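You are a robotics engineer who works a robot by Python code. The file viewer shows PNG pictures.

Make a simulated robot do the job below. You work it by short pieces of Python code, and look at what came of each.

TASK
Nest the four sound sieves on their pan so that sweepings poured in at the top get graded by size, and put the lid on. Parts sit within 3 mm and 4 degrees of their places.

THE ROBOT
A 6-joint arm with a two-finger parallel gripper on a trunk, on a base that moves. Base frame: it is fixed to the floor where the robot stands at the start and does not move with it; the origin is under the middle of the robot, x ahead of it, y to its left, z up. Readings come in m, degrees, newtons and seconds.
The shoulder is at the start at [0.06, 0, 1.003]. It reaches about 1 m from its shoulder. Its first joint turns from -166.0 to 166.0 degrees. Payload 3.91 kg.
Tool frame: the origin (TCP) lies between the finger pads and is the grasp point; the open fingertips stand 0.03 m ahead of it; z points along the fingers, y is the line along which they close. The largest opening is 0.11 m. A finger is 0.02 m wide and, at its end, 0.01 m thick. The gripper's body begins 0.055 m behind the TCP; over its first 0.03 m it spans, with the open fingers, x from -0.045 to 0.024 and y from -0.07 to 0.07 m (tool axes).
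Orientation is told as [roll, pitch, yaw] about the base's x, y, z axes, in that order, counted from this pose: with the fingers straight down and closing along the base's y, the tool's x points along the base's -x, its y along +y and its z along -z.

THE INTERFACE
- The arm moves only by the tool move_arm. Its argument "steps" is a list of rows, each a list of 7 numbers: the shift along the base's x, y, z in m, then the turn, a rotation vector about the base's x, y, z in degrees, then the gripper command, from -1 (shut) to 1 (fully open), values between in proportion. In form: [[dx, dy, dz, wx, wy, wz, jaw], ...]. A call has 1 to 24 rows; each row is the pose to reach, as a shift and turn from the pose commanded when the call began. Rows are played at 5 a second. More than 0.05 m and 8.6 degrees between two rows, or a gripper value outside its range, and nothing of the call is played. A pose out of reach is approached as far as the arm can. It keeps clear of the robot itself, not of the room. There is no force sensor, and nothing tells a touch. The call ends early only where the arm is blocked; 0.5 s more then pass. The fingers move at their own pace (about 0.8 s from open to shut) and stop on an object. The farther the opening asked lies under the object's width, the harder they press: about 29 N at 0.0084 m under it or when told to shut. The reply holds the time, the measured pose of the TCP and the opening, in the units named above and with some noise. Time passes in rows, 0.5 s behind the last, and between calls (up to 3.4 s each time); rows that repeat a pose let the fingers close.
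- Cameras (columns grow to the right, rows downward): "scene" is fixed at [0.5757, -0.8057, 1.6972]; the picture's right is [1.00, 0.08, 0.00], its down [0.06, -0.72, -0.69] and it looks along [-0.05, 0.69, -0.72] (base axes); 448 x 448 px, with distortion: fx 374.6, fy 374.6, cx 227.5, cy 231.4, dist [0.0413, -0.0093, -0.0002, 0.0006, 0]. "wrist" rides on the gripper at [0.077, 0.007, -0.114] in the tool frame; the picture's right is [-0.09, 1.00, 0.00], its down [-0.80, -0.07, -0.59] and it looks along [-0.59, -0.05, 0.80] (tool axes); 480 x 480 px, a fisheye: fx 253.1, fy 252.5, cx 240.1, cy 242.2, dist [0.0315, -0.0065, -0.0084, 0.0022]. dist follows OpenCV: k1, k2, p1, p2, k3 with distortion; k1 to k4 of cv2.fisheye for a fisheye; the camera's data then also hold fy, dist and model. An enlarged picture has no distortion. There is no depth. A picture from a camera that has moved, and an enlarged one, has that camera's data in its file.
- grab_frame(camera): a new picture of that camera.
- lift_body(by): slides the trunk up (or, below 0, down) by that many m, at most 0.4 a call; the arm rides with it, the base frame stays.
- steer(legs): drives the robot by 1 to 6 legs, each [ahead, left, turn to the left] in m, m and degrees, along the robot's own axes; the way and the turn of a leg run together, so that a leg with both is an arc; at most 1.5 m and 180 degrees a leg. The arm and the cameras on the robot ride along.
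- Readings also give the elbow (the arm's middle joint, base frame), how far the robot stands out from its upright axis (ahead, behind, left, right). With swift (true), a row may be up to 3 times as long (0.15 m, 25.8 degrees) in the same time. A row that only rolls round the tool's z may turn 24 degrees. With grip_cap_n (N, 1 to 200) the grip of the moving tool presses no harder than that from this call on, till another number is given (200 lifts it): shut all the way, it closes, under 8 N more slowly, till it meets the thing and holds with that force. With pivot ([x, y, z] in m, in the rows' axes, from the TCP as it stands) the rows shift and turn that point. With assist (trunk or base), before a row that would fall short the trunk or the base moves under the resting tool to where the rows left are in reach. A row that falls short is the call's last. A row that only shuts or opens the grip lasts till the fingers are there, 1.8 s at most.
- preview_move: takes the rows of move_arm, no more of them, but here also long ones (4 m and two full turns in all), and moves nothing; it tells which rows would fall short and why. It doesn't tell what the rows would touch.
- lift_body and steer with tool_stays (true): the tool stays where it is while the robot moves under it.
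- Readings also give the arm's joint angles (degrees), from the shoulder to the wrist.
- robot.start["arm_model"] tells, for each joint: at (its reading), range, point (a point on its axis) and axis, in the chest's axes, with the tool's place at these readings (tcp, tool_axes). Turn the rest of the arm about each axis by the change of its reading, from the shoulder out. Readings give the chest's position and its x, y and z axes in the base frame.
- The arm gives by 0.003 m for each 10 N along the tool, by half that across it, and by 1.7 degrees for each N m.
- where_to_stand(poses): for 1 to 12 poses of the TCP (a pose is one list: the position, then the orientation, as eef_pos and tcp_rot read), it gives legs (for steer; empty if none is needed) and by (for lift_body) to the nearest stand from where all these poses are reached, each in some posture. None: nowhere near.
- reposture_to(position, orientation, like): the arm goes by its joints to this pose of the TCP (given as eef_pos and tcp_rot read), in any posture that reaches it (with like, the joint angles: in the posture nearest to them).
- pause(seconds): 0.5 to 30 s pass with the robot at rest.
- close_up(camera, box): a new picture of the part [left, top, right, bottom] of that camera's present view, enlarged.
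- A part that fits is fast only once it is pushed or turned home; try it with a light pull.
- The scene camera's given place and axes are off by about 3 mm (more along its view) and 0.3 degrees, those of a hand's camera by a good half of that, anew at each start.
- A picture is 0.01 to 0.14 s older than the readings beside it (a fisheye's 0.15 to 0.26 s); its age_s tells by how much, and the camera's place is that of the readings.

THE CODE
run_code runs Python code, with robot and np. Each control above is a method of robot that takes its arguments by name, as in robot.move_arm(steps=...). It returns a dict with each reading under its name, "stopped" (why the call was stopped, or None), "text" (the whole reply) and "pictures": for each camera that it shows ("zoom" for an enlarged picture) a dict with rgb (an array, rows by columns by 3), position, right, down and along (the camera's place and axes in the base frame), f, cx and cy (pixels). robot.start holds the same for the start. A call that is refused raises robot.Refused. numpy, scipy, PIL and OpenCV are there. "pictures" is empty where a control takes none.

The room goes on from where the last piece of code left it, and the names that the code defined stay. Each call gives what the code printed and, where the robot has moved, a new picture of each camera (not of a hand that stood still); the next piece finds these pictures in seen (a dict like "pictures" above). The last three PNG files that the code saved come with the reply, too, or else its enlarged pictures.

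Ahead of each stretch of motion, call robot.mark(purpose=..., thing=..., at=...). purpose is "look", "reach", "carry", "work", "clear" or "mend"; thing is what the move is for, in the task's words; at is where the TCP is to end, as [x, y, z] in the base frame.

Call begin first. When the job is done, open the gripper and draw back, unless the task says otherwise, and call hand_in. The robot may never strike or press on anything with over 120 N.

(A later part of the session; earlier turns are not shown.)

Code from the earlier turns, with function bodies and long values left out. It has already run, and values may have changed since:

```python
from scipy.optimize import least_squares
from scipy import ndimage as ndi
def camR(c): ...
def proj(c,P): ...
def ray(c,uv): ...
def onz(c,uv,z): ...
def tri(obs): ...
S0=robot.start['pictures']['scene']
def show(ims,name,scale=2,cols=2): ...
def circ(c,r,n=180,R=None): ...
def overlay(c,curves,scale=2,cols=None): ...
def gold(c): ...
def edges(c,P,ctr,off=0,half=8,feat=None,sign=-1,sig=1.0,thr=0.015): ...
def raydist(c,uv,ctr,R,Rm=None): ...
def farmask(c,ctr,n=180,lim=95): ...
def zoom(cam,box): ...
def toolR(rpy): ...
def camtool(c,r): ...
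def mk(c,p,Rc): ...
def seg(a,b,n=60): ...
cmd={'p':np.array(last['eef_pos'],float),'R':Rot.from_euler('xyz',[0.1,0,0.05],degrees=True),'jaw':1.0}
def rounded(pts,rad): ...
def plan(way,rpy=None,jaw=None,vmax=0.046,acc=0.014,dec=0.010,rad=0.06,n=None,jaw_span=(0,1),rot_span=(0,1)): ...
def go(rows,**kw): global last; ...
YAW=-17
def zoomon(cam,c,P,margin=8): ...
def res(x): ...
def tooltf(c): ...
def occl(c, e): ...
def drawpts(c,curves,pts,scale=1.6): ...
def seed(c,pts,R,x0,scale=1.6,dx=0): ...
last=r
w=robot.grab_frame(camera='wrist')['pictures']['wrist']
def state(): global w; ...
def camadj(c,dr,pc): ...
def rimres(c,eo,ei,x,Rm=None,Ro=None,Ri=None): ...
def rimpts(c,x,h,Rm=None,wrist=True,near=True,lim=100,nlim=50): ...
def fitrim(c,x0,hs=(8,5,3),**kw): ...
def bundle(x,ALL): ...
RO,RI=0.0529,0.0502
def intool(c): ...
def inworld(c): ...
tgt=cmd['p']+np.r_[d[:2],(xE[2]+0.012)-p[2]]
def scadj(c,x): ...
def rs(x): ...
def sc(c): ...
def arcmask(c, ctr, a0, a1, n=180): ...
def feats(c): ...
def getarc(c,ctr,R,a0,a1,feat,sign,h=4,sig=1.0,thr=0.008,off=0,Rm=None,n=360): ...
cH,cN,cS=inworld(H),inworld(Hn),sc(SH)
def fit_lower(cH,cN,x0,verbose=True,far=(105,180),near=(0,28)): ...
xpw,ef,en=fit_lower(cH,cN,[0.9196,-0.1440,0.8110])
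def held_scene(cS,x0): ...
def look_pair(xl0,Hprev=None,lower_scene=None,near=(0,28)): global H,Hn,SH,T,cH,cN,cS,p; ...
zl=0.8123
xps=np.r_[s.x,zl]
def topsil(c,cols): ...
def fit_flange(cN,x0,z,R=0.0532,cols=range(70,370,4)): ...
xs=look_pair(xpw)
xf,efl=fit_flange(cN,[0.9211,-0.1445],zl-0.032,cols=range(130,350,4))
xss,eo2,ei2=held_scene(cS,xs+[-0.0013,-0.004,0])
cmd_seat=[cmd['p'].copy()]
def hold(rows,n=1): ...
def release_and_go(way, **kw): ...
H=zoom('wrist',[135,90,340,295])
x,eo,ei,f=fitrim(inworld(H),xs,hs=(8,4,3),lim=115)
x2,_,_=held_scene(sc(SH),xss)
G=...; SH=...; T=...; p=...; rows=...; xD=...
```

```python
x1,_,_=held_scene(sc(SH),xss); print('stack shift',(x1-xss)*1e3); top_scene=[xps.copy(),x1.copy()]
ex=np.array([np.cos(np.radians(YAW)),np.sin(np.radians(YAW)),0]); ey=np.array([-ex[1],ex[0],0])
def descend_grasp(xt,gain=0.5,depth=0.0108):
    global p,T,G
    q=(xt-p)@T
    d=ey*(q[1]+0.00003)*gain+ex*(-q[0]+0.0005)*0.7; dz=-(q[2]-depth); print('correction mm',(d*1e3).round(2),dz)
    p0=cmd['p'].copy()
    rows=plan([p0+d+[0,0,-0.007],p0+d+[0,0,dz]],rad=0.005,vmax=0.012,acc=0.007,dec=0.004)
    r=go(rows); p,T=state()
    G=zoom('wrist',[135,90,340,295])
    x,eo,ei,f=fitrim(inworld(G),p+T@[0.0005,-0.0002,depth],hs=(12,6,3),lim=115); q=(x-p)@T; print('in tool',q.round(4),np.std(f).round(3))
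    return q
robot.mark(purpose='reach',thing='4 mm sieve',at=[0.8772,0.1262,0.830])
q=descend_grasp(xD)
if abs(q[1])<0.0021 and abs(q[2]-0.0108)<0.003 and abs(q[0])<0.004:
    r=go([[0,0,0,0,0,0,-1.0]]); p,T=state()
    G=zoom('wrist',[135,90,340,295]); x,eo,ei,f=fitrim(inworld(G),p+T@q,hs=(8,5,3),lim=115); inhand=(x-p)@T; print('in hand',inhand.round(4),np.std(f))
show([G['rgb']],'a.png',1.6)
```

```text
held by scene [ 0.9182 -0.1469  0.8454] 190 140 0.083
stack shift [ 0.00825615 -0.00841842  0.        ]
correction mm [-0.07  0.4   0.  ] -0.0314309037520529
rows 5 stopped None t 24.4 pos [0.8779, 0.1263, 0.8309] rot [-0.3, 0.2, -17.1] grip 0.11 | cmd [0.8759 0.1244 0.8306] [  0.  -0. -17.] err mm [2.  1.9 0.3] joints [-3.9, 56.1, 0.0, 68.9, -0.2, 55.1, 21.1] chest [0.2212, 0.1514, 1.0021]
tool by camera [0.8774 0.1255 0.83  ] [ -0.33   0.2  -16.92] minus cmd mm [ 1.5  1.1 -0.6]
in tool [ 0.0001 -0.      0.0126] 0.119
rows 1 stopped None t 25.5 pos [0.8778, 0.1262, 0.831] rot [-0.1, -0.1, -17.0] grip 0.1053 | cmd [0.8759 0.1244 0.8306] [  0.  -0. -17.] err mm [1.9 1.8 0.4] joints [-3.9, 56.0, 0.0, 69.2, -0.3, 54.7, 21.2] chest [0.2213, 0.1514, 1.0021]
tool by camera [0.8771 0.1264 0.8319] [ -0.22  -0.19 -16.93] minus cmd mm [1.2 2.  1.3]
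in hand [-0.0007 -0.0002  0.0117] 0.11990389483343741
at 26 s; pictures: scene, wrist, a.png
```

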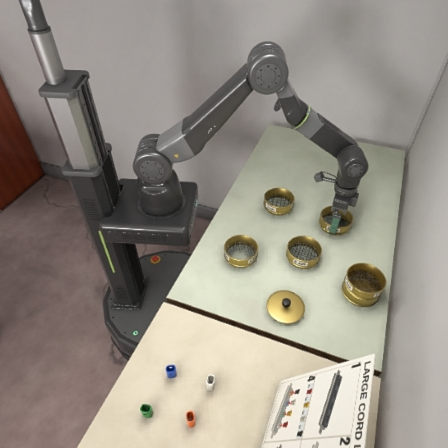

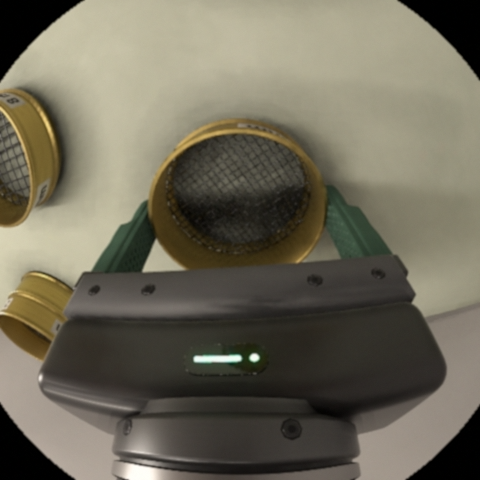

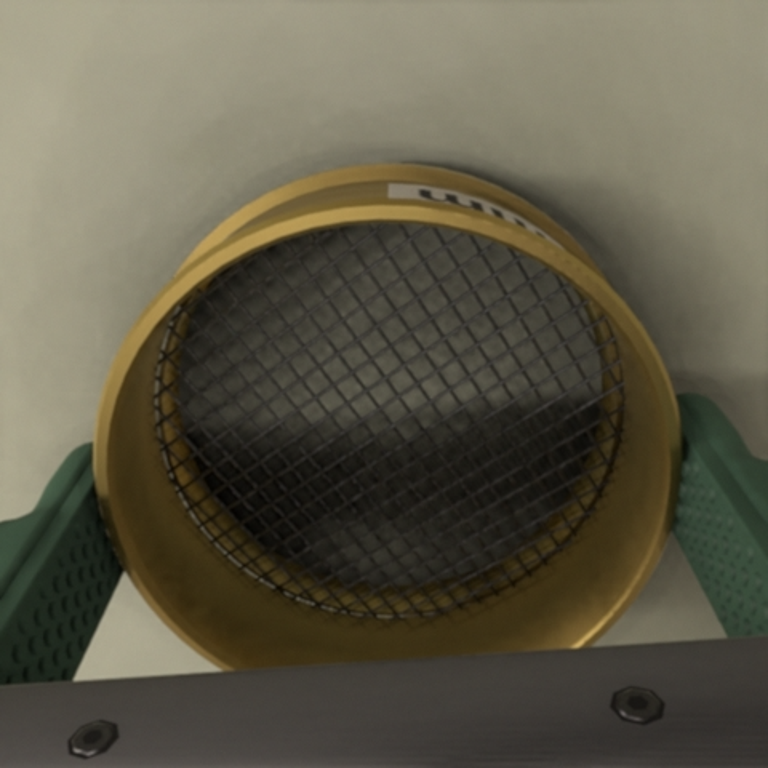

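```python
centre_cmd=cmd_seat[0][:2]-0.0018*ex[:2]   # the stack's axis in commanded coordinates
zseat0=0.8545-0.0106                         # commanded-frame height of the first sieve's rim
PITCH=0.0325
def carry(level,name,travel):
    global tgt
    tgt=np.r_[centre_cmd+inhand[0]*ex[:2],zseat0+level*PITCH+inhand[2]]
    robot.mark(purpose='carry',thing=name,at=[float(v) for v in (tgt+[0.002,0.002,0.0005]).round(4)])
    p0=cmd['p'].copy()
    rows=hold(plan([np.r_[p0[:2],travel-0.005],np.r_[tgt[:2],travel],tgt+[0,0,0.017]],rad=[0.075,0.045],acc=0.010,dec=0.006))
    P=p0+np.array(rows)[:,:3]
    print('dist/z',[(round(float(np.linalg.norm(a[:2]-tgt[:2])),3),round(float(a[2]),3)) for a in P])
    pv=robot.preview_move(steps=rows); print(pv['text'])
    assert 'every row is in reach' in pv['text']
    return rows
rows=carry(1,'4 mm sieve',0.942)
r=go(rows)
xs=look_pair(np.array([0.919,-0.144,0.812]))
print('label')
xss,eo2,ei2=held_scene(cS,xs+[-0.0013,-0.003,0]); print('scene offset',((top_scene[-1]-xss)*1e3).round(2))
xf,efl=fit_flange(cN,[0.9205,-0.1445],0.7803,cols=range(110,370,4)); print('offset to pan',(xf-xs[:2])*1e3)
show([H['rgb'],drawpts(cN,[],[efl],1)],'a.png',1.6); show([drawpts(cS,[circ(top_scene[-1],RO,90)],[eo2,ei2],2.2)],'b.png',1)
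```

```text
dist/z [(0.273, 0.836), (0.273, 0.849), (0.273, 0.872), (0.266, 0.903), (0.238, 0.93), (0.195, 0.938), (0.152, 0.939), (0.112, 0.94), (0.077, 0.941), (0.047, 0.941), (0.023, 0.939), (0.007, 0.929), (0.001, 0.916), (0.0, 0.908), (0.0, 0.905), (0.0, 0.905)]
every row is in reach
rows 16 stopped None t 29.4 pos [0.9205, -0.146, 0.9062] rot [-0.1, 0.0, -17.0] grip 0.1053 | cmd [ 0.9179 -0.1458  0.905 ] [  0.  -0. -17.] err mm [ 2.6 -0.2  1.1] joints [19.5, 63.1, 0.0, 39.9, -0.2, 76.8, -2.4] chest [0.2209, 0.1488, 1.0025]
tool by camera [ 0.9207 -0.1457  0.9072] [ -0.23  -0.11 -16.87] minus cmd mm [2.8 0.1 2.1]
held [ 0.9214 -0.1461  0.8955] 0.118 in tool [-0.0008 -0.0002  0.0117]
label
held by scene [ 0.918  -0.15    0.8955] 118 83 0.127
scene offset [  0.2    3.09 -50.1 ]
flange [ 0.9214 -0.1443] 65 0.043
offset to pan [0.05050385 1.87149762]
at 29 s; pictures: scene, wrist, a.png, b.png
```

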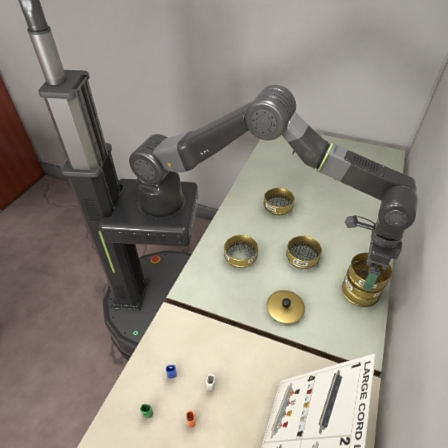

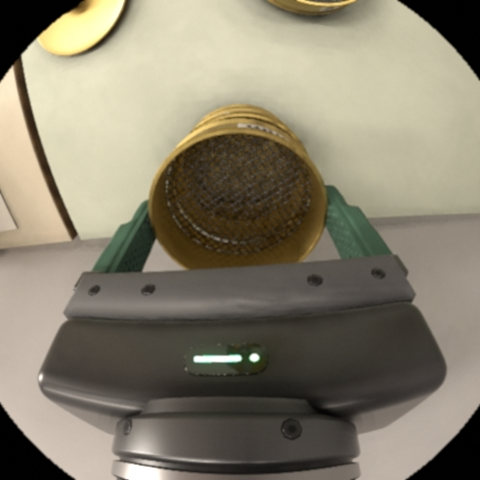

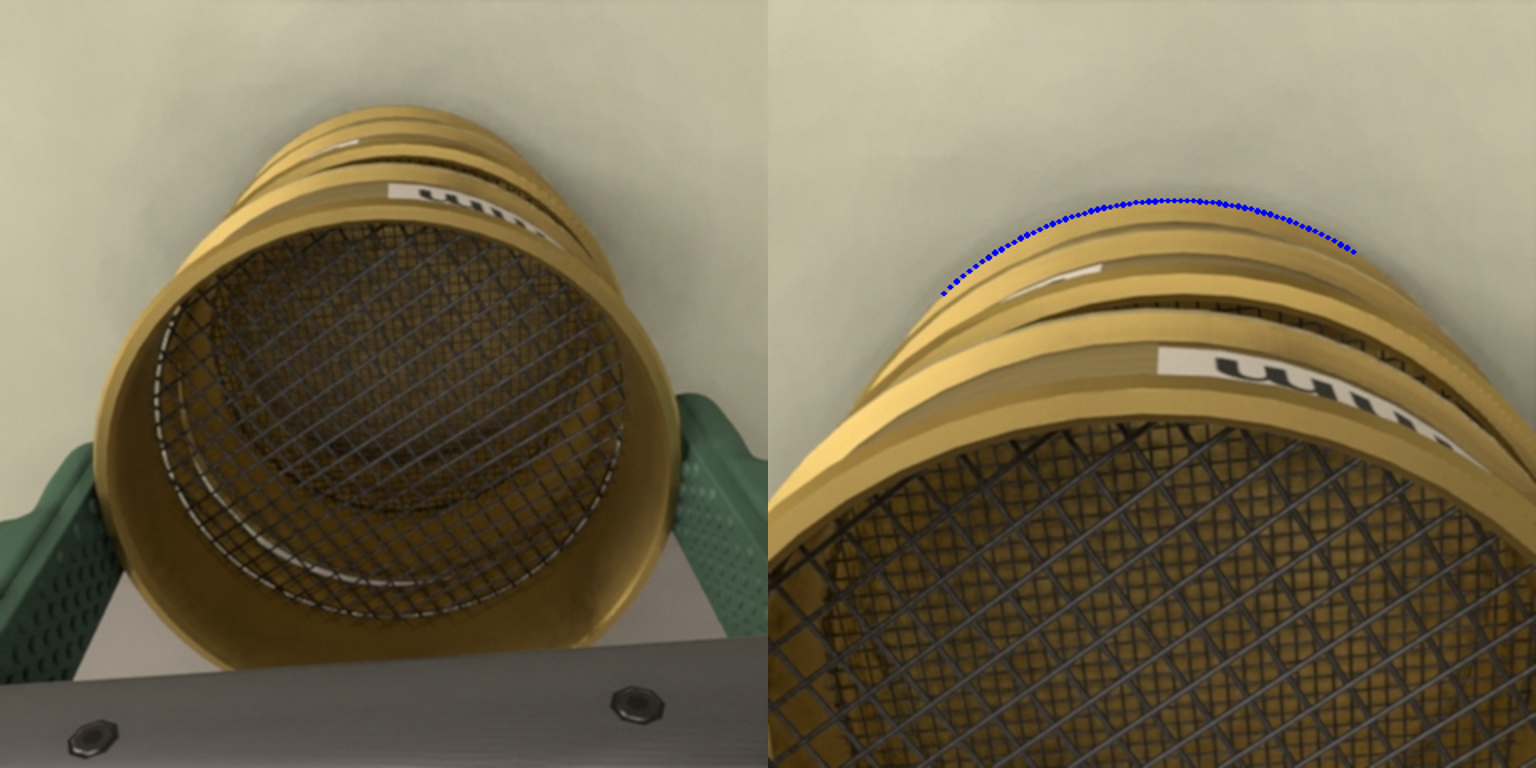

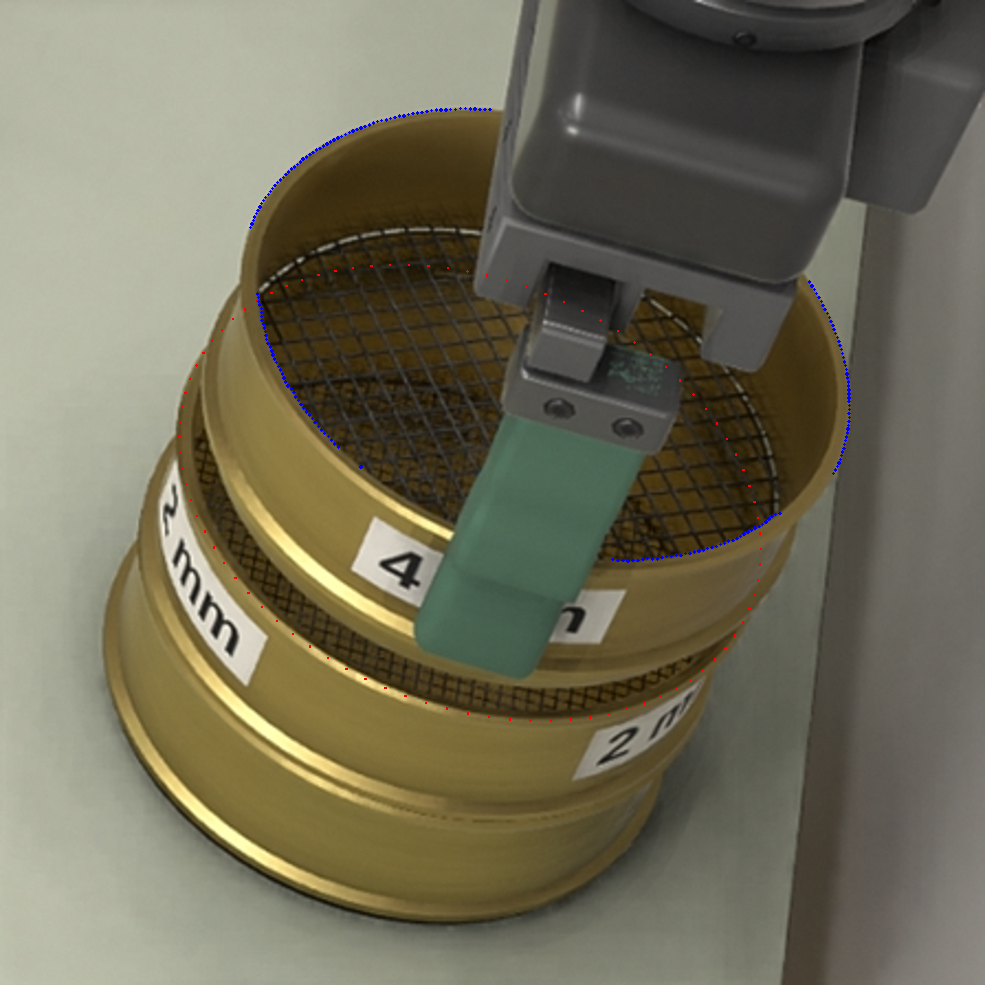

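```python
def lower_near(cN,x0,arc=(0,28)):
    FN,RN,BN=feats(cN); x=np.array(x0,float)
    for h in (7,4):
        en=getarc(cN,x,RI,arc[0],arc[1],RN,1,h=h,thr=0.04)
        s=least_squares(lambda v:rimres(cN,[],en,np.r_[v,x0[2]]),x[:2],loss='soft_l1',f_scale=0.05); x=np.r_[s.x,x0[2]]
    print('lower rim',x.round(4),len(en),np.std(s.fun).round(3)); return x,en
xl,en=lower_near(cN,np.r_[xs[:2]+[0,0.0026],xs[2]-0.050]); print('offset',(xl-xs)*1e3)
print(last['robot x, y, heading'],last['chest axes'])
rows=[[0.0,0.0006,-0.0012,0,0,0,-1],[0.0,0.0012,-0.0035,0,0,0,-1],[0.0,0.0013,-0.0055,0,0,0,-1],[0.0,0.0013,-0.006,0,0,0,-1]]
r=go(rows)
xs=look_pair(np.array([0.919,-0.144,0.812]))
xss,eo2,ei2=held_scene(cS,np.r_[top_scene[-1][:2],xs[2]]); print('scene offset',((top_scene[-1]-xss)*1e3).round(2))
xf,efl=fit_flange(cN,[0.9205,-0.1445],0.7803,cols=range(110,370,4)); print('offset to pan',(xf-xs[:2])*1e3)
print(last['robot x, y, heading'],last['chest axes'])
show([H['rgb'],drawpts(cN,[],[efl],1)],'a.png',1.6); show([drawpts(cS,[circ(top_scene[-1],RO,90)],[eo2,ei2],2.2)],'b.png',1)
```

```text
lower rim [ 0.9212 -0.1432  0.8455] 49 0.057
offset [ -0.17980179   2.97392162 -50.        ]
[0.2178, 0.1489, 0.0] [[1.0, 0.0025, -0.002], [-0.0025, 1.0, 0.001], [0.002, -0.001, 1.0]]
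rows 4 stopped None t 30.5 pos [0.9196, -0.1434, 0.8997] rot [-0.1, 0.0, -17.0] grip 0.1053 | cmd [ 0.9179 -0.1445  0.899 ] [  0.  -0. -17.] err mm [1.7 1.1 0.7] joints [19.3, 63.3, 0.0, 40.5, -0.2, 76.1, -2.2] chest [0.2209, 0.1488, 1.0025]
tool by camera [ 0.9202 -0.1429  0.9005] [ -0.22  -0.07 -16.82] minus cmd mm [2.4 1.6 1.5]
held [ 0.9209 -0.1433  0.8888] 0.119 in tool [-0.0008 -0.0002  0.0117]
held by scene [ 0.9185 -0.1464  0.8888] 119 87 0.122
scene offset [ -0.3   -0.49 -43.4 ]
flange [ 0.9206 -0.1448] 65 0.023
offset to pan [-0.34510578 -1.41253942]
[0.2178, 0.1489, 0.0] [[1.0, 0.0025, -0.002], [-0.0025, 1.0, 0.001], [0.002, -0.001, 1.0]]
at 31 s; pictures: scene, wrist, a.png, b.png
```

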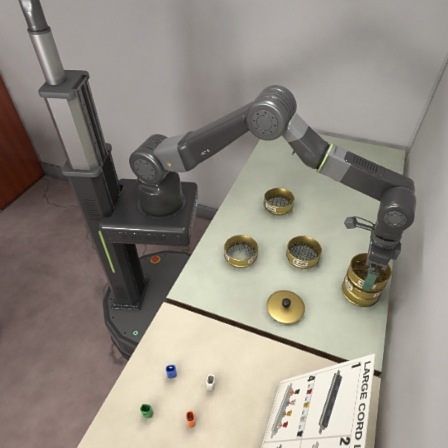

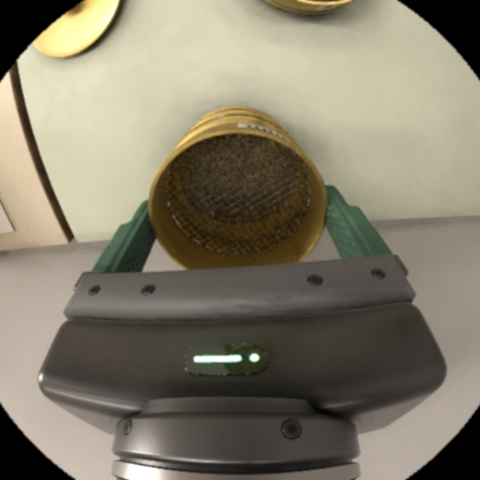

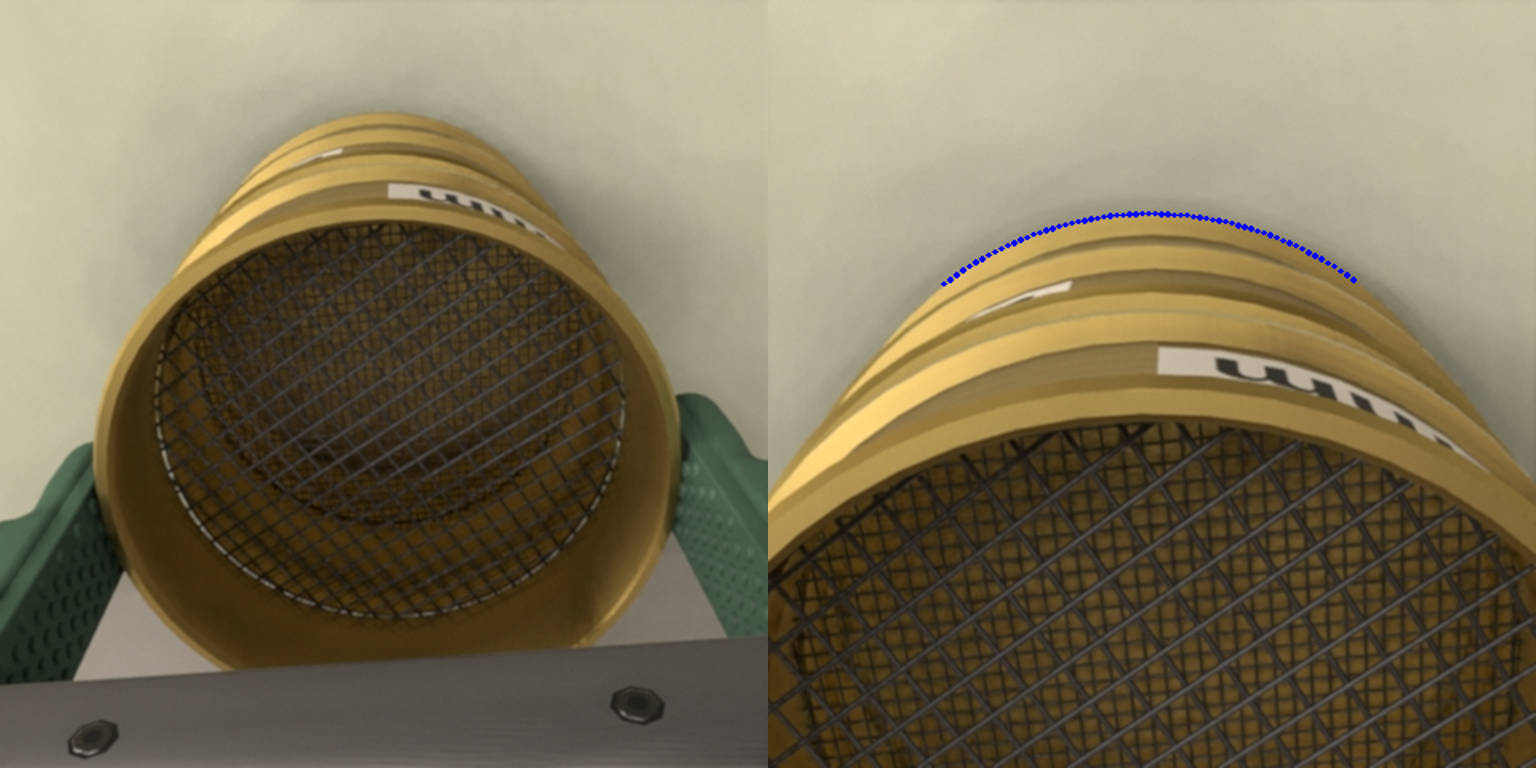

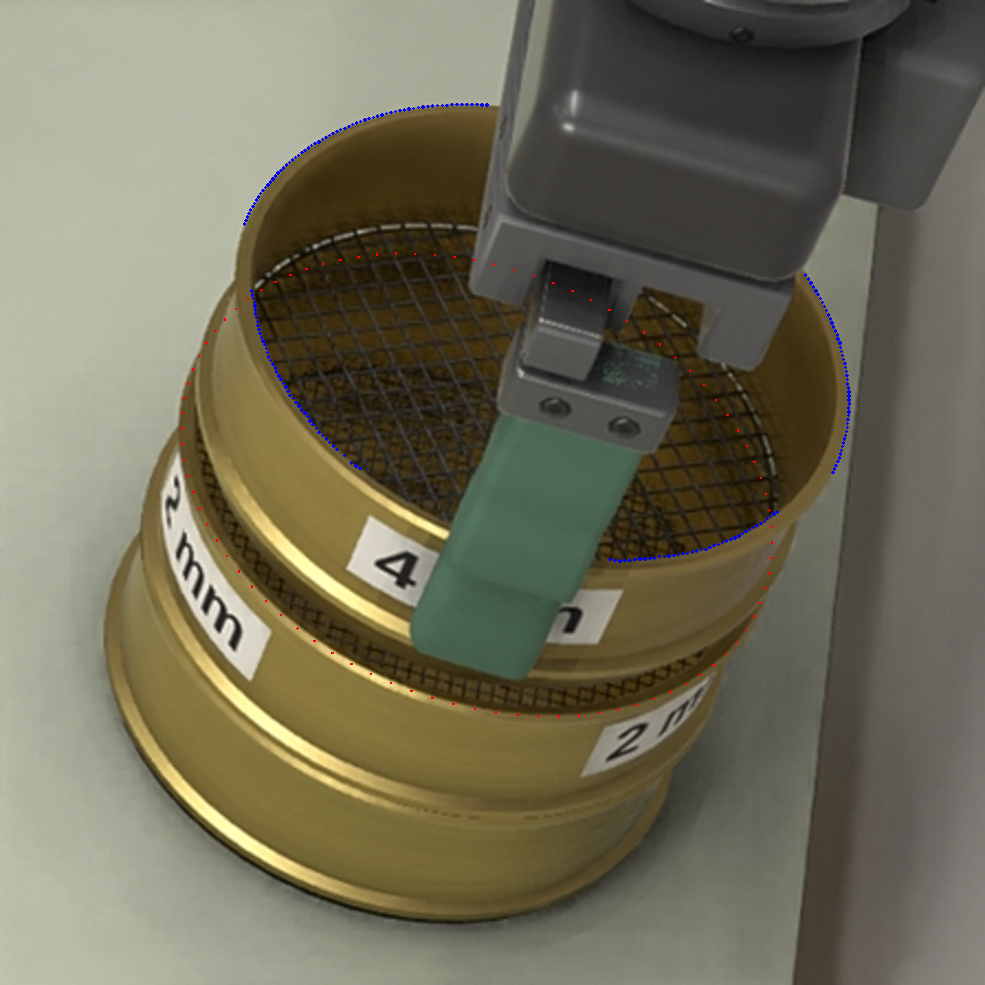

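```python
def seat(dx,dy,dz):
    rows=[[dx*a,dy*a,dz*b,0,0,0,-1] for a,b in [(0.8,0.12),(1,0.38),(1,0.68),(1,0.91),(1,1)]]
    return go(rows)
r=seat(-0.0002,-0.0003,-0.0113)
xs=look_pair(np.array([0.919,-0.144,0.812]))
xss,eo2,ei2=held_scene(cS,np.r_[top_scene[-1][:2],top_scene[-1][2]+PITCH]); print('scene offset',((top_scene[-1]-xss)*1e3).round(2))
xf,efl=fit_flange(cN,[0.9205,-0.1445],0.7803,cols=range(110,370,4)); print('offset to pan',(xf-xs[:2])*1e3)
show([SH['rgb']],'b.png',2.2)
```

```text
rows 5 stopped None t 31.7 pos [0.9196, -0.1433, 0.8885] rot [-0.1, -0.1, -17.0] grip 0.1053 | cmd [ 0.9177 -0.1448  0.8878] [  0.  -0. -17.] err mm [1.9 1.5 0.7] joints [19.4, 63.9, 0.0, 41.2, -0.2, 74.7, -2.2] chest [0.2208, 0.1488, 1.0025]
tool by camera [ 0.9193 -0.1427  0.8899] [ -0.23  -0.17 -16.81] minus cmd mm [1.7 2.  2.1]
held [ 0.92   -0.1432  0.8782] 0.118 in tool [-0.0008 -0.0002  0.0117]
held by scene [ 0.9174 -0.1464  0.8779] 119 93 0.128
scene offset [  0.77  -0.54 -32.5 ]
flange [ 0.921  -0.1449] 65 0.019
offset to pan [ 0.97851669 -1.71178765]
at 32 s; pictures: scene, wrist, b.png
```

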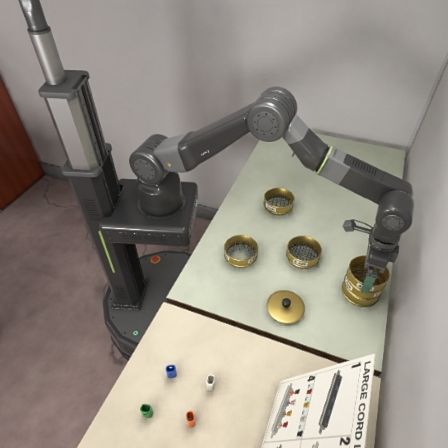

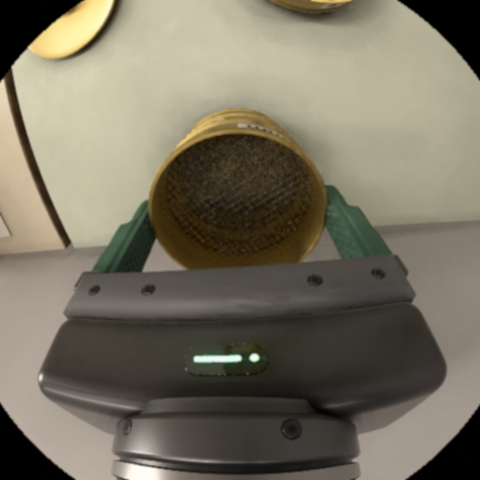

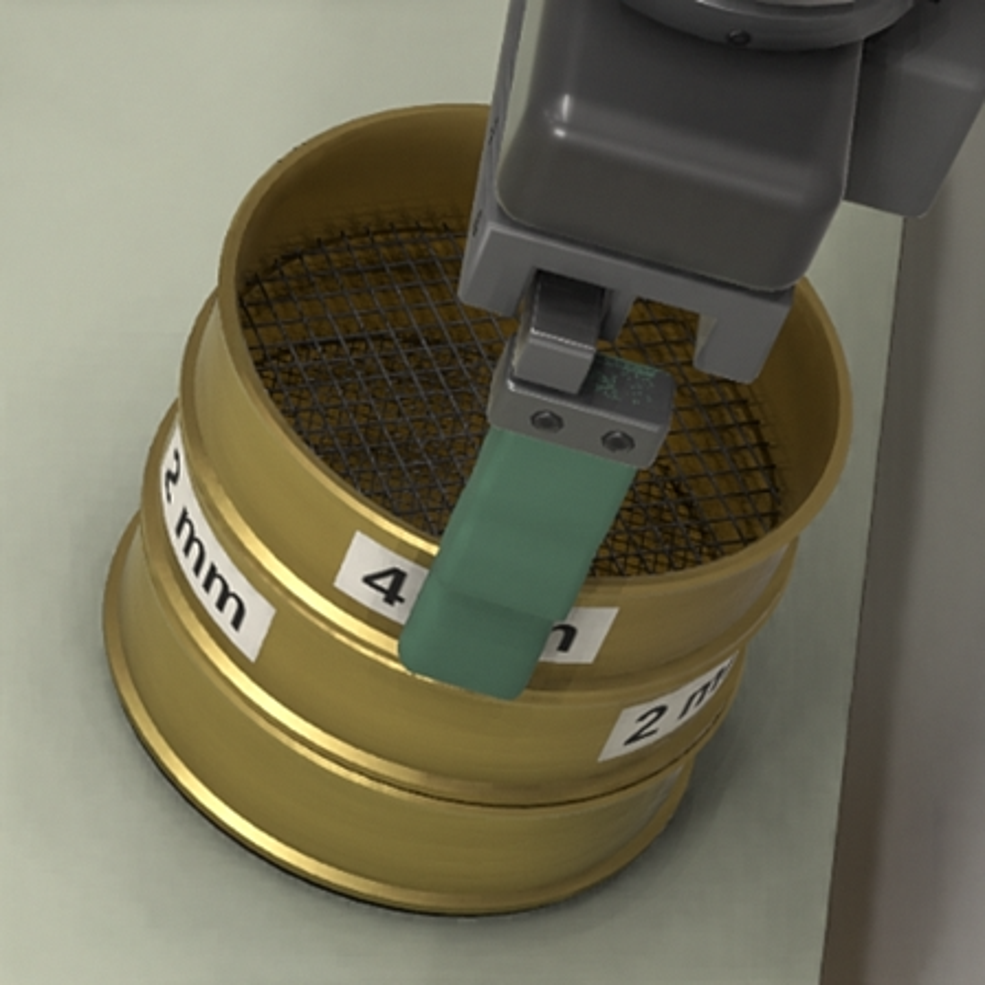

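```python
def leave_to(name_left,name,xt,zmid,level,hover=0.043,R=None):
    global p,T,G,SH
    robot.mark(purpose='clear',thing=name_left,at=[float(v) for v in (cmd['p']+[0.002,0.002,0.0005]).round(4)])
    q0=inhand.copy(); r=go([[0,0,0,0,0,0,1.0]]); p,T=state()
    H=zoom('wrist',[135,90,340,295]); x,eo,ei,f=fitrim(inworld(H),p+T@q0,hs=(8,4,3),lim=115); q=(x-p)@T; print('released, in tool',q.round(4),'change',((q-q0)*1e3).round(2))
    assert abs(q[1])<0.0016
    robot.mark(purpose='reach',thing=name,at=[float(v) for v in np.r_[xt[:2],xt[2]+0.011].round(4)])
    p0=cmd['p'].copy(); e=np.array(xt[:2])-[0.0016,0.0015]
    rows=hold(plan([p0+[0,0,0.062],np.r_[e,zmid],np.r_[e,xt[2]+hover]],rad=[0.034,0.06],acc=0.010,dec=0.007))
    P=p0+np.array(rows)[:,:3]; print('dist/z',[(round(float(np.linalg.norm(a[:2]-p0[:2])),3),round(float(a[2]),3)) for a in P])
    r=go(rows); p,T=state()
def stack_top(level):
    global SH
    x0=np.r_[top_scene[-1][:2],top_scene[1][2]+level*PITCH]
    SH=zoomon('scene',sc(S0),np.vstack([circ(x0,0.056),circ(np.r_[x0[:2],0.778],0.056)]),margin=3)
    x,eo,ei=held_scene(sc(SH),x0); top_scene.append(x); return x
xC0=np.array([0.7601,-0.0254,0.819])
leave_to('4 mm sieve','8 mm sieve',xC0,0.922,1)
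G=zoomon('wrist',inworld(w),circ(xC0,0.060))
xC,eo,ei,f=fitrim(inworld(G),xC0,hs=(14,6,3)); print(xC,len(eo),len(ei),np.std(f),'in tool',(xC-p)@T)
stack_top(1)
show([drawpts(inworld(G),[circ(xC,RO)],[eo,ei],2)],'a.png',1); show([SH['rgb']],'b.png',2)
```

```text
rows 1 stopped None t 32.2 pos [0.9192, -0.1427, 0.8882] rot [-0.1, 0.0, -17.0] grip 0.1099 | cmd [ 0.9177 -0.1448  0.8878] [  0.  -0. -17.] err mm [1.5 2.1 0.4] joints [19.4, 64.0, 0.0, 41.2, -0.2, 74.7, -2.2] chest [0.2208, 0.1488, 1.0025]
tool by camera [ 0.918  -0.1428  0.8871] [ -0.26   0.02 -16.95] minus cmd mm [ 0.3  1.9 -0.7]
released, in tool [-0.0009 -0.0003  0.0112] change [-0.17 -0.07 -0.46]
dist/z [(0.0, 0.893), (0.0, 0.908), (0.003, 0.932), (0.031, 0.945), (0.074, 0.939), (0.117, 0.933), (0.153, 0.927), (0.18, 0.913), (0.193, 0.893), (0.197, 0.876), (0.198, 0.866), (0.198, 0.862), (0.198, 0.862)]
rows 13 stopped None t 34.9 pos [0.7599, -0.0261, 0.8625] rot [-0.1, 0.0, -17.0] grip 0.1099 | cmd [ 0.7585 -0.0269  0.862 ] [  0.  -0. -17.] err mm [1.4 0.8 0.5] joints [12.8, 44.9, 0.0, 86.3, -0.3, 48.7, 4.5] chest [0.2204, 0.1494, 1.0033]
tool by camera [ 0.7597 -0.0239  0.863 ] [ -0.21  -0.12 -16.9 ] minus cmd mm [1.2 3.  1. ]
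[ 0.76166105 -0.02441873  0.81824537] 99 50 0.11769662044030535 in tool [-0.00192168  0.00020931  0.04474842]
held by scene [ 0.9176 -0.1465  0.8779] 190 140 0.09
at 35 s; pictures: scene, wrist, a.png, b.png
```

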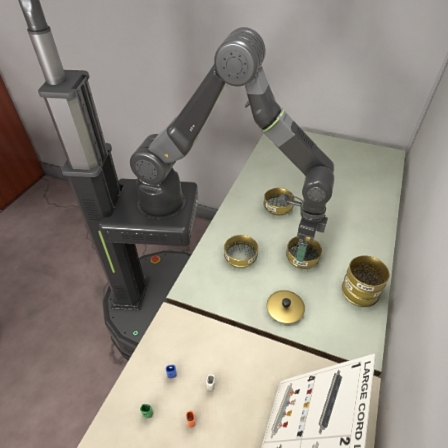

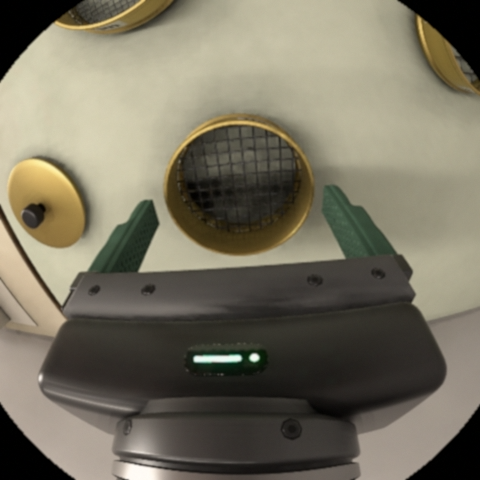

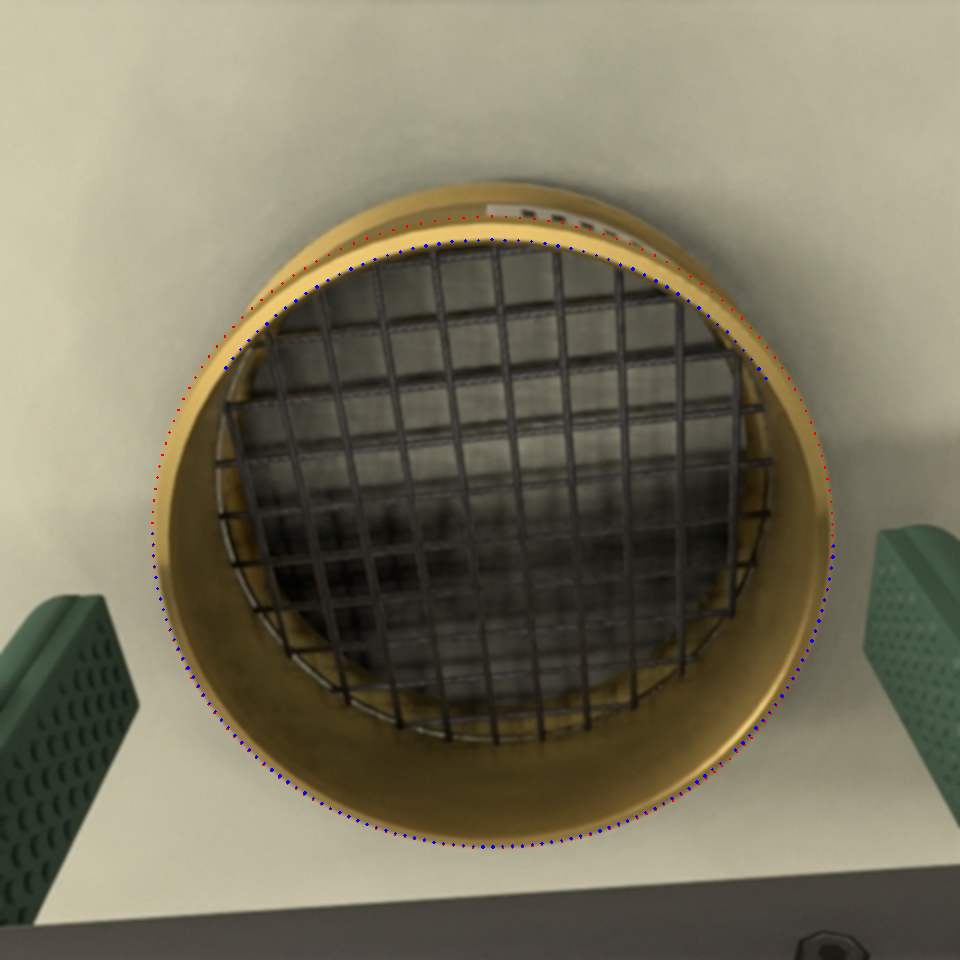

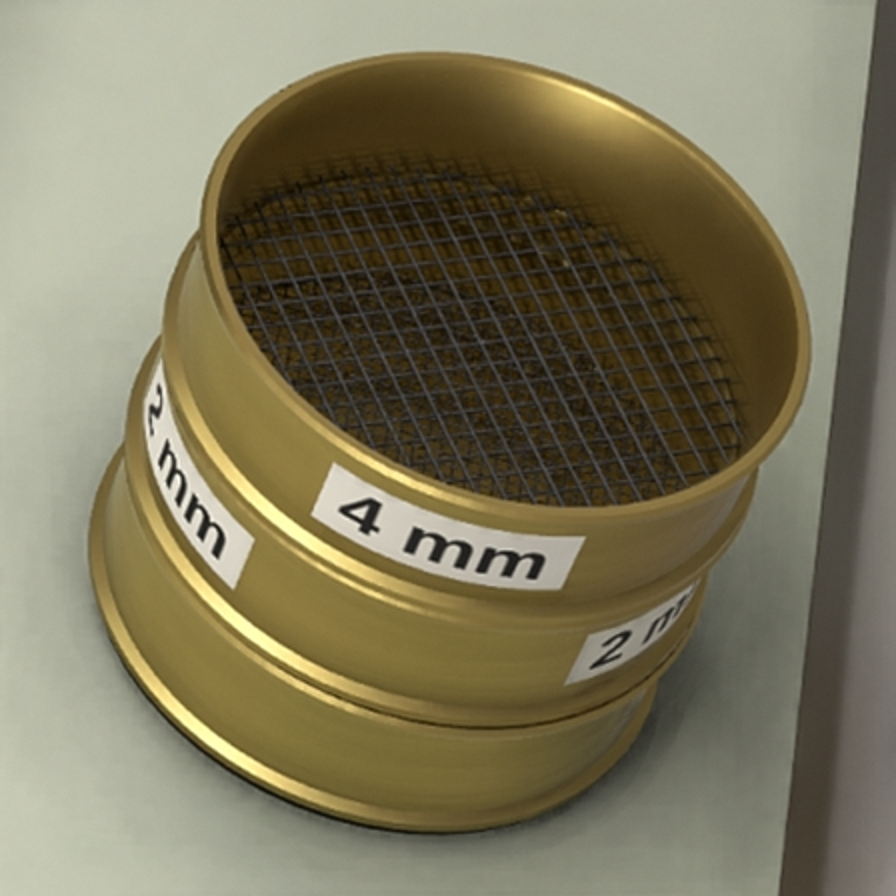

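```python
WL=zoom('wrist',[0,150,100,250]); WLc=inworld(WL)
def pick(xt,name):
    global inhand,p,T,G
    q=descend_grasp(xt)
    assert abs(q[1])<0.0021 and abs(q[2]-0.0108)<0.003 and abs(q[0])<0.004
    r=go([[0,0,0,0,0,0,-1.0]]); p,T=state()
    G=zoom('wrist',[135,90,340,295]); x,eo,ei,f=fitrim(inworld(G),p+T@q,hs=(8,5,3),lim=115); inhand=(x-p)@T; print('in hand',inhand.round(4),np.std(f))
robot.mark(purpose='reach',thing='8 mm sieve',at=[0.7615,-0.0245,0.830])
pick(xC,'8 mm sieve')
show([G['rgb'],WL['rgb']],'a.png',1.6)
```

```text
correction mm [ 1.66 -0.38  0.  ] -0.033948417369438225
rows 6 stopped None t 36.4 pos [0.7614, -0.0247, 0.8289] rot [-0.1, 0.0, -17.0] grip 0.1099 | cmd [ 0.7602 -0.0273  0.828 ] [  0.  -0. -17.] err mm [1.2 2.6 0.9] joints [12.7, 48.6, 0.0, 86.6, -0.3, 44.7, 4.7] chest [0.2203, 0.1493, 1.0033]
tool by camera [ 0.762  -0.0253  0.8292] [ -0.21  -0.11 -16.87] minus cmd mm [1.8 1.9 1.1]
in tool [-0.0005 -0.0007  0.0103] 0.11
rows 1 stopped None t 37.5 pos [0.7617, -0.0261, 0.8271] rot [-0.2, 0.1, -17.0] grip 0.1062 | cmd [ 0.7602 -0.0273  0.828 ] [  0.  -0. -17.] err mm [ 1.5  1.2 -1. ] joints [12.7, 48.7, 0.0, 86.5, -0.3, 44.8, 4.7] chest [0.2204, 0.1493, 1.0033]
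tool by camera [ 0.7628 -0.0241  0.8284] [ -0.25   0.12 -16.89] minus cmd mm [2.7 3.2 0.3]
in hand [ 0.0002 -0.0002  0.0086] 0.13930055393494825
at 38 s; pictures: scene, wrist, a.png
```

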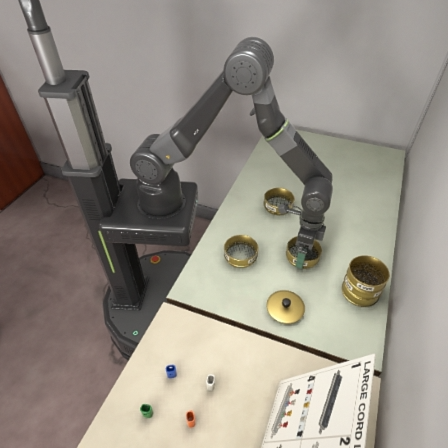

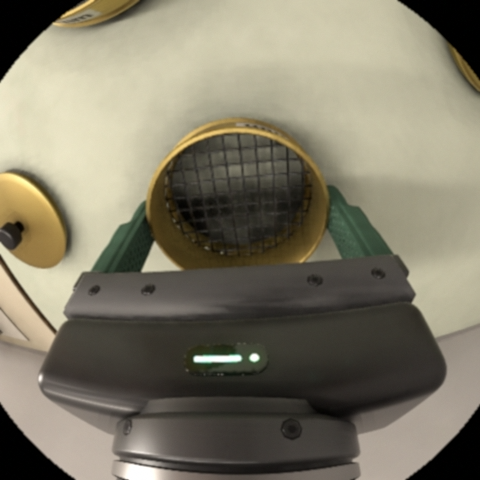

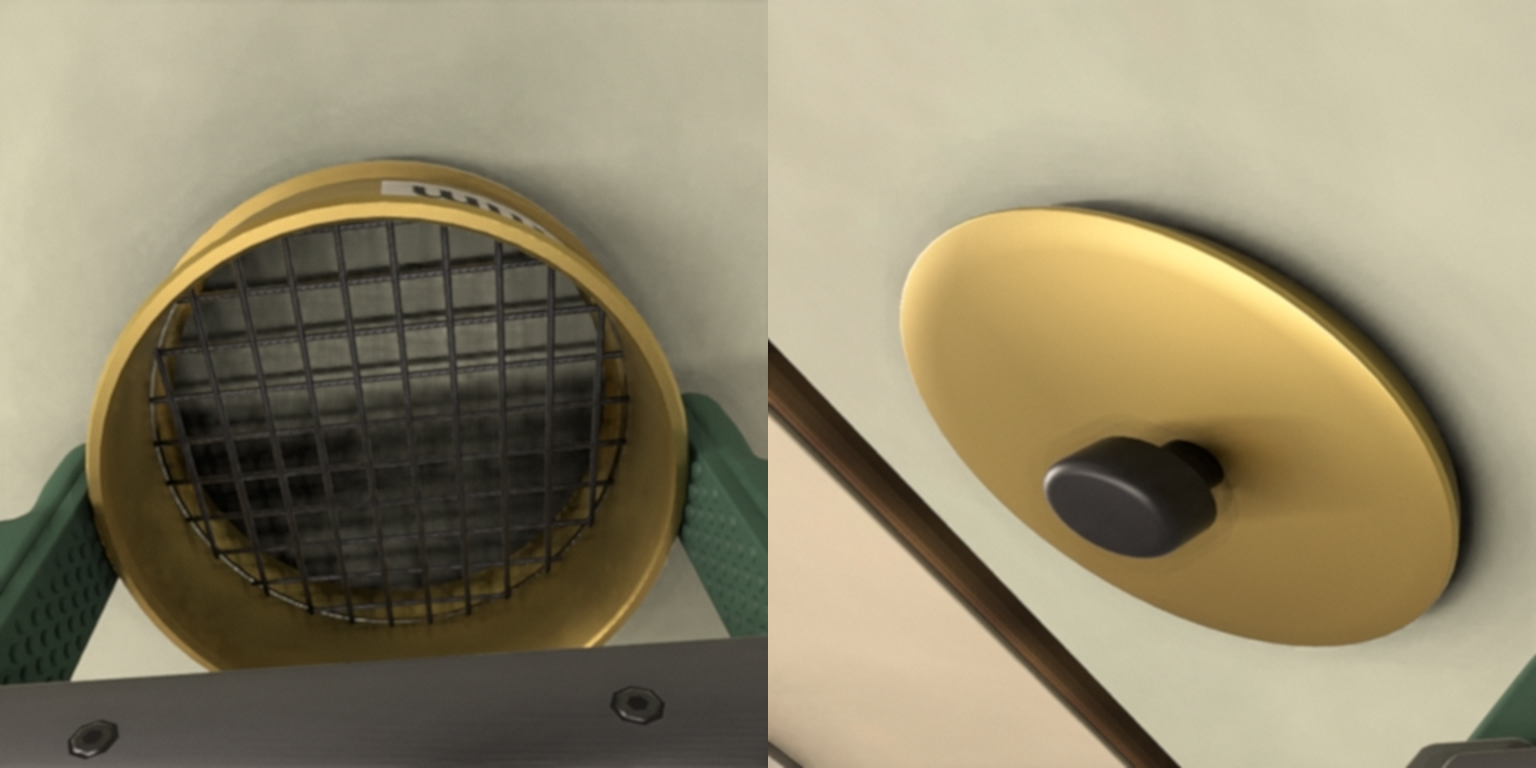

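```python
centre_cmd=np.array([0.9183,-0.1453])
rows=carry(2,'8 mm sieve',0.976)
r=go(rows)
def measure(level,dzguess):
    global xs,xss,xl
    xs=look_pair(np.array([0.919,-0.144,0.812]))
    zs=top_scene[-1][2]+dzguess
    xss,eo2,ei2=held_scene(cS,np.r_[top_scene[-1][:2],zs]); print('scene offset (at dz %.1f)'%(dzguess*1e3),((top_scene[-1]-xss)*1e3).round(2))
    xf,efl=fit_flange(cN,xs[:2],xs[2]-dzguess-(top_scene[-1][2]-0.7803),cols=range(120,360,4)); print('offset to pan',((xf-xs[:2])*1e3).round(2))
    en=np.zeros((0,2))
    if dzguess>0.047:
        xl,en=lower_near(cN,np.r_[xs[:2],xs[2]-dzguess]); print('offset to lower rim',((xl-xs)*1e3).round(2))
    show([H['rgb'],drawpts(cN,[],[efl,en],1)],'a.png',1.6); show([drawpts(cS,[circ(top_scene[-1],RO,90)],[eo2,ei2],2.2)],'b.png',1)
measure(2,PITCH+0.017)
```

```text
dist/z [(0.198, 0.833), (0.198, 0.847), (0.198, 0.871), (0.197, 0.903), (0.187, 0.942), (0.153, 0.968), (0.112, 0.973), (0.076, 0.974), (0.045, 0.975), (0.021, 0.971), (0.006, 0.959), (0.001, 0.946), (0.0, 0.938), (0.0, 0.934), (0.0, 0.934)]
every row is in reach
rows 15 stopped None t 40.6 pos [0.9206, -0.1452, 0.9353] rot [-0.1, 0.2, -17.0] grip 0.1062 | cmd [ 0.9185 -0.1454  0.9345] [  0.  -0. -17.] err mm [2.1 0.2 0.8] joints [19.4, 61.6, 0.0, 38.0, -0.1, 80.4, -2.3] chest [0.2207, 0.1488, 1.0032]
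tool by camera [ 0.9194 -0.1443  0.9359] [ -0.09   0.13 -16.89] minus cmd mm [0.9 1.1 1.5]
held [ 0.9192 -0.1444  0.9272] 0.128 in tool [ 0.0001 -0.0002  0.0087]
held by scene [ 0.9181 -0.1473  0.9274] 117 80 0.149
scene offset (at dz 49.5) [ -0.43   0.86 -49.5 ]
flange [ 0.9193 -0.1445] 60 0.026
offset to pan [ 0.13 -0.06]
lower rim [ 0.9192 -0.1444  0.8777] 0 nan
offset to lower rim [  0.    0.  -49.5]
at 41 s; pictures: scene, wrist, a.png, b.png
```

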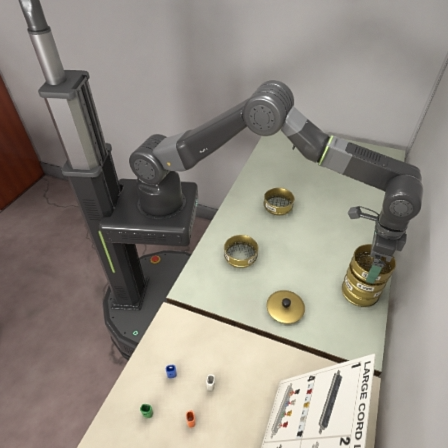

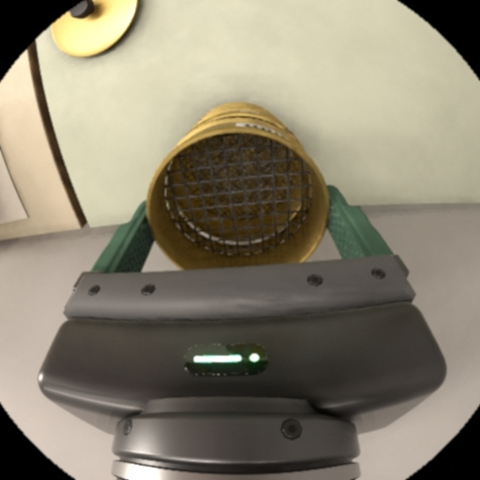

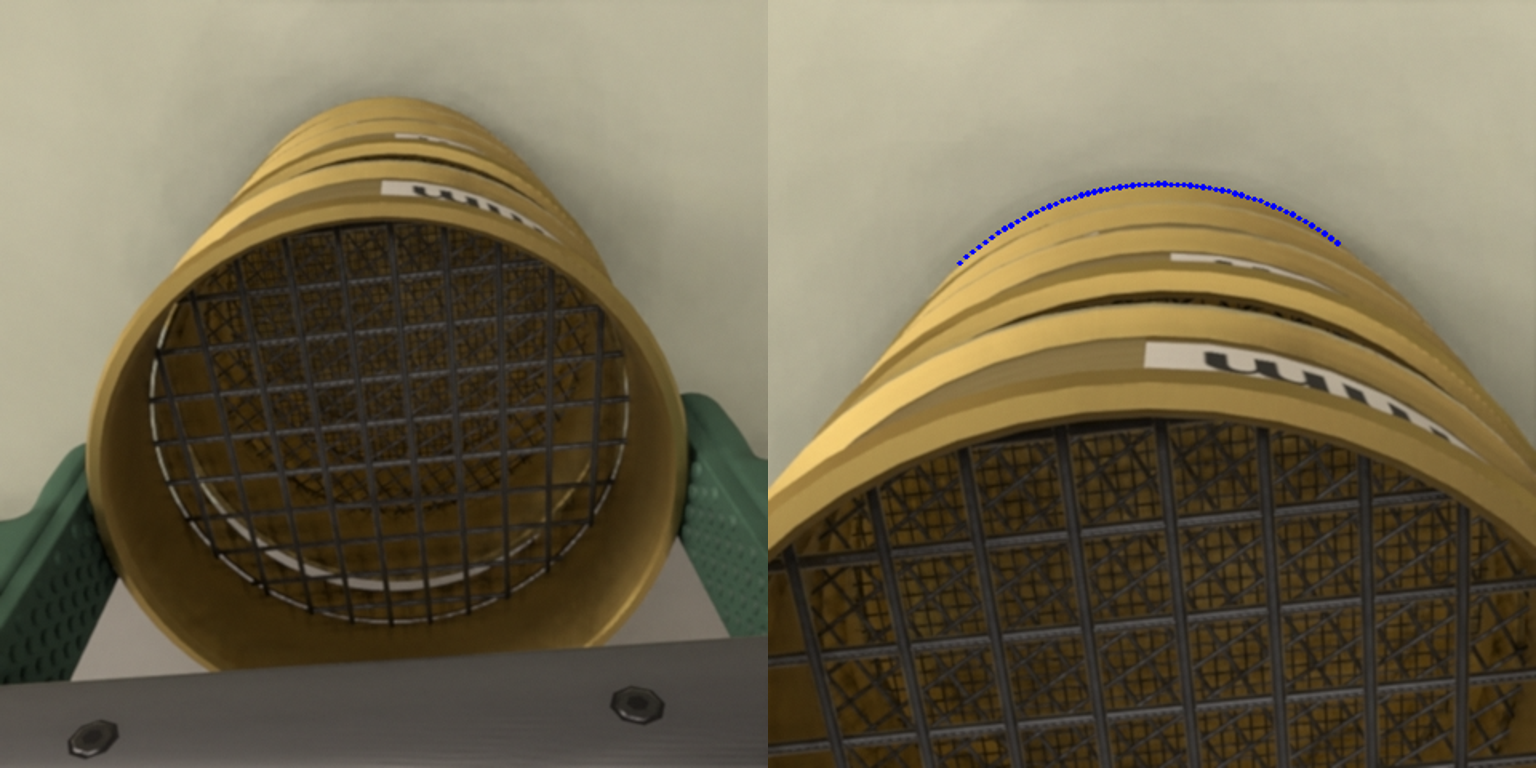

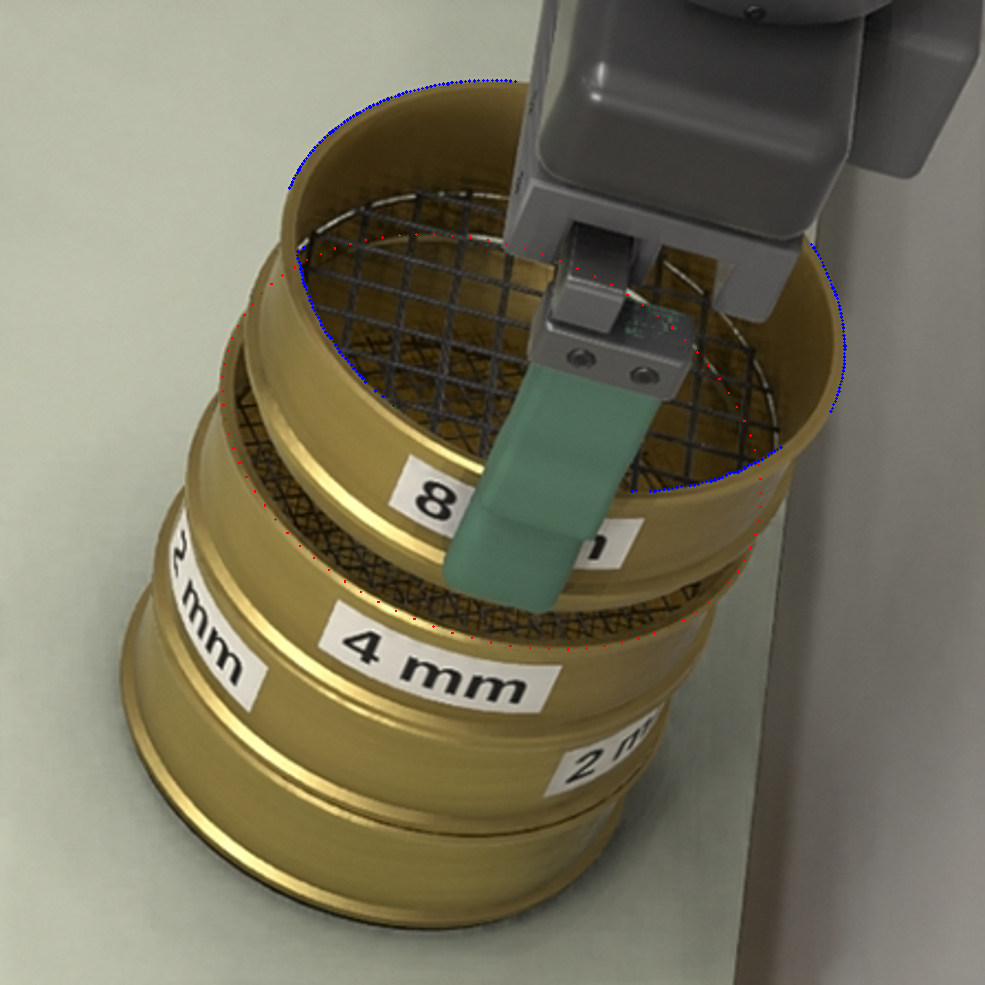

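```python
rows=[[0,0,-0.017*b,0,0,0,-1] for b in (0.12,0.33,0.55,0.76,0.92,1.0)]
r=go(rows)
measure(2,PITCH)
```

```text
rows 6 stopped None t 42.0 pos [0.9216, -0.1437, 0.9171] rot [-0.1, 0.2, -17.0] grip 0.1062 | cmd [ 0.9185 -0.1454  0.9175] [  0.  -0. -17.] err mm [ 3.1  1.7 -0.4] joints [19.4, 62.6, 0.0, 38.9, -0.2, 78.6, -2.2] chest [0.2207, 0.1488, 1.0032]
tool by camera [ 0.9203 -0.1432  0.9185] [ -0.07   0.31 -16.89] minus cmd mm [1.8 2.2 1. ]
held [ 0.9201 -0.1433  0.9098] 0.131 in tool [ 0.0001 -0.0002  0.0087]
held by scene [ 0.9182 -0.1472  0.9104] 119 77 0.174
scene offset (at dz 32.5) [ -0.57   0.75 -32.5 ]
flange [ 0.9203 -0.144 ] 60 0.027
offset to pan [ 0.29 -0.65]
at 42 s; pictures: scene, wrist, a.png, b.png
```

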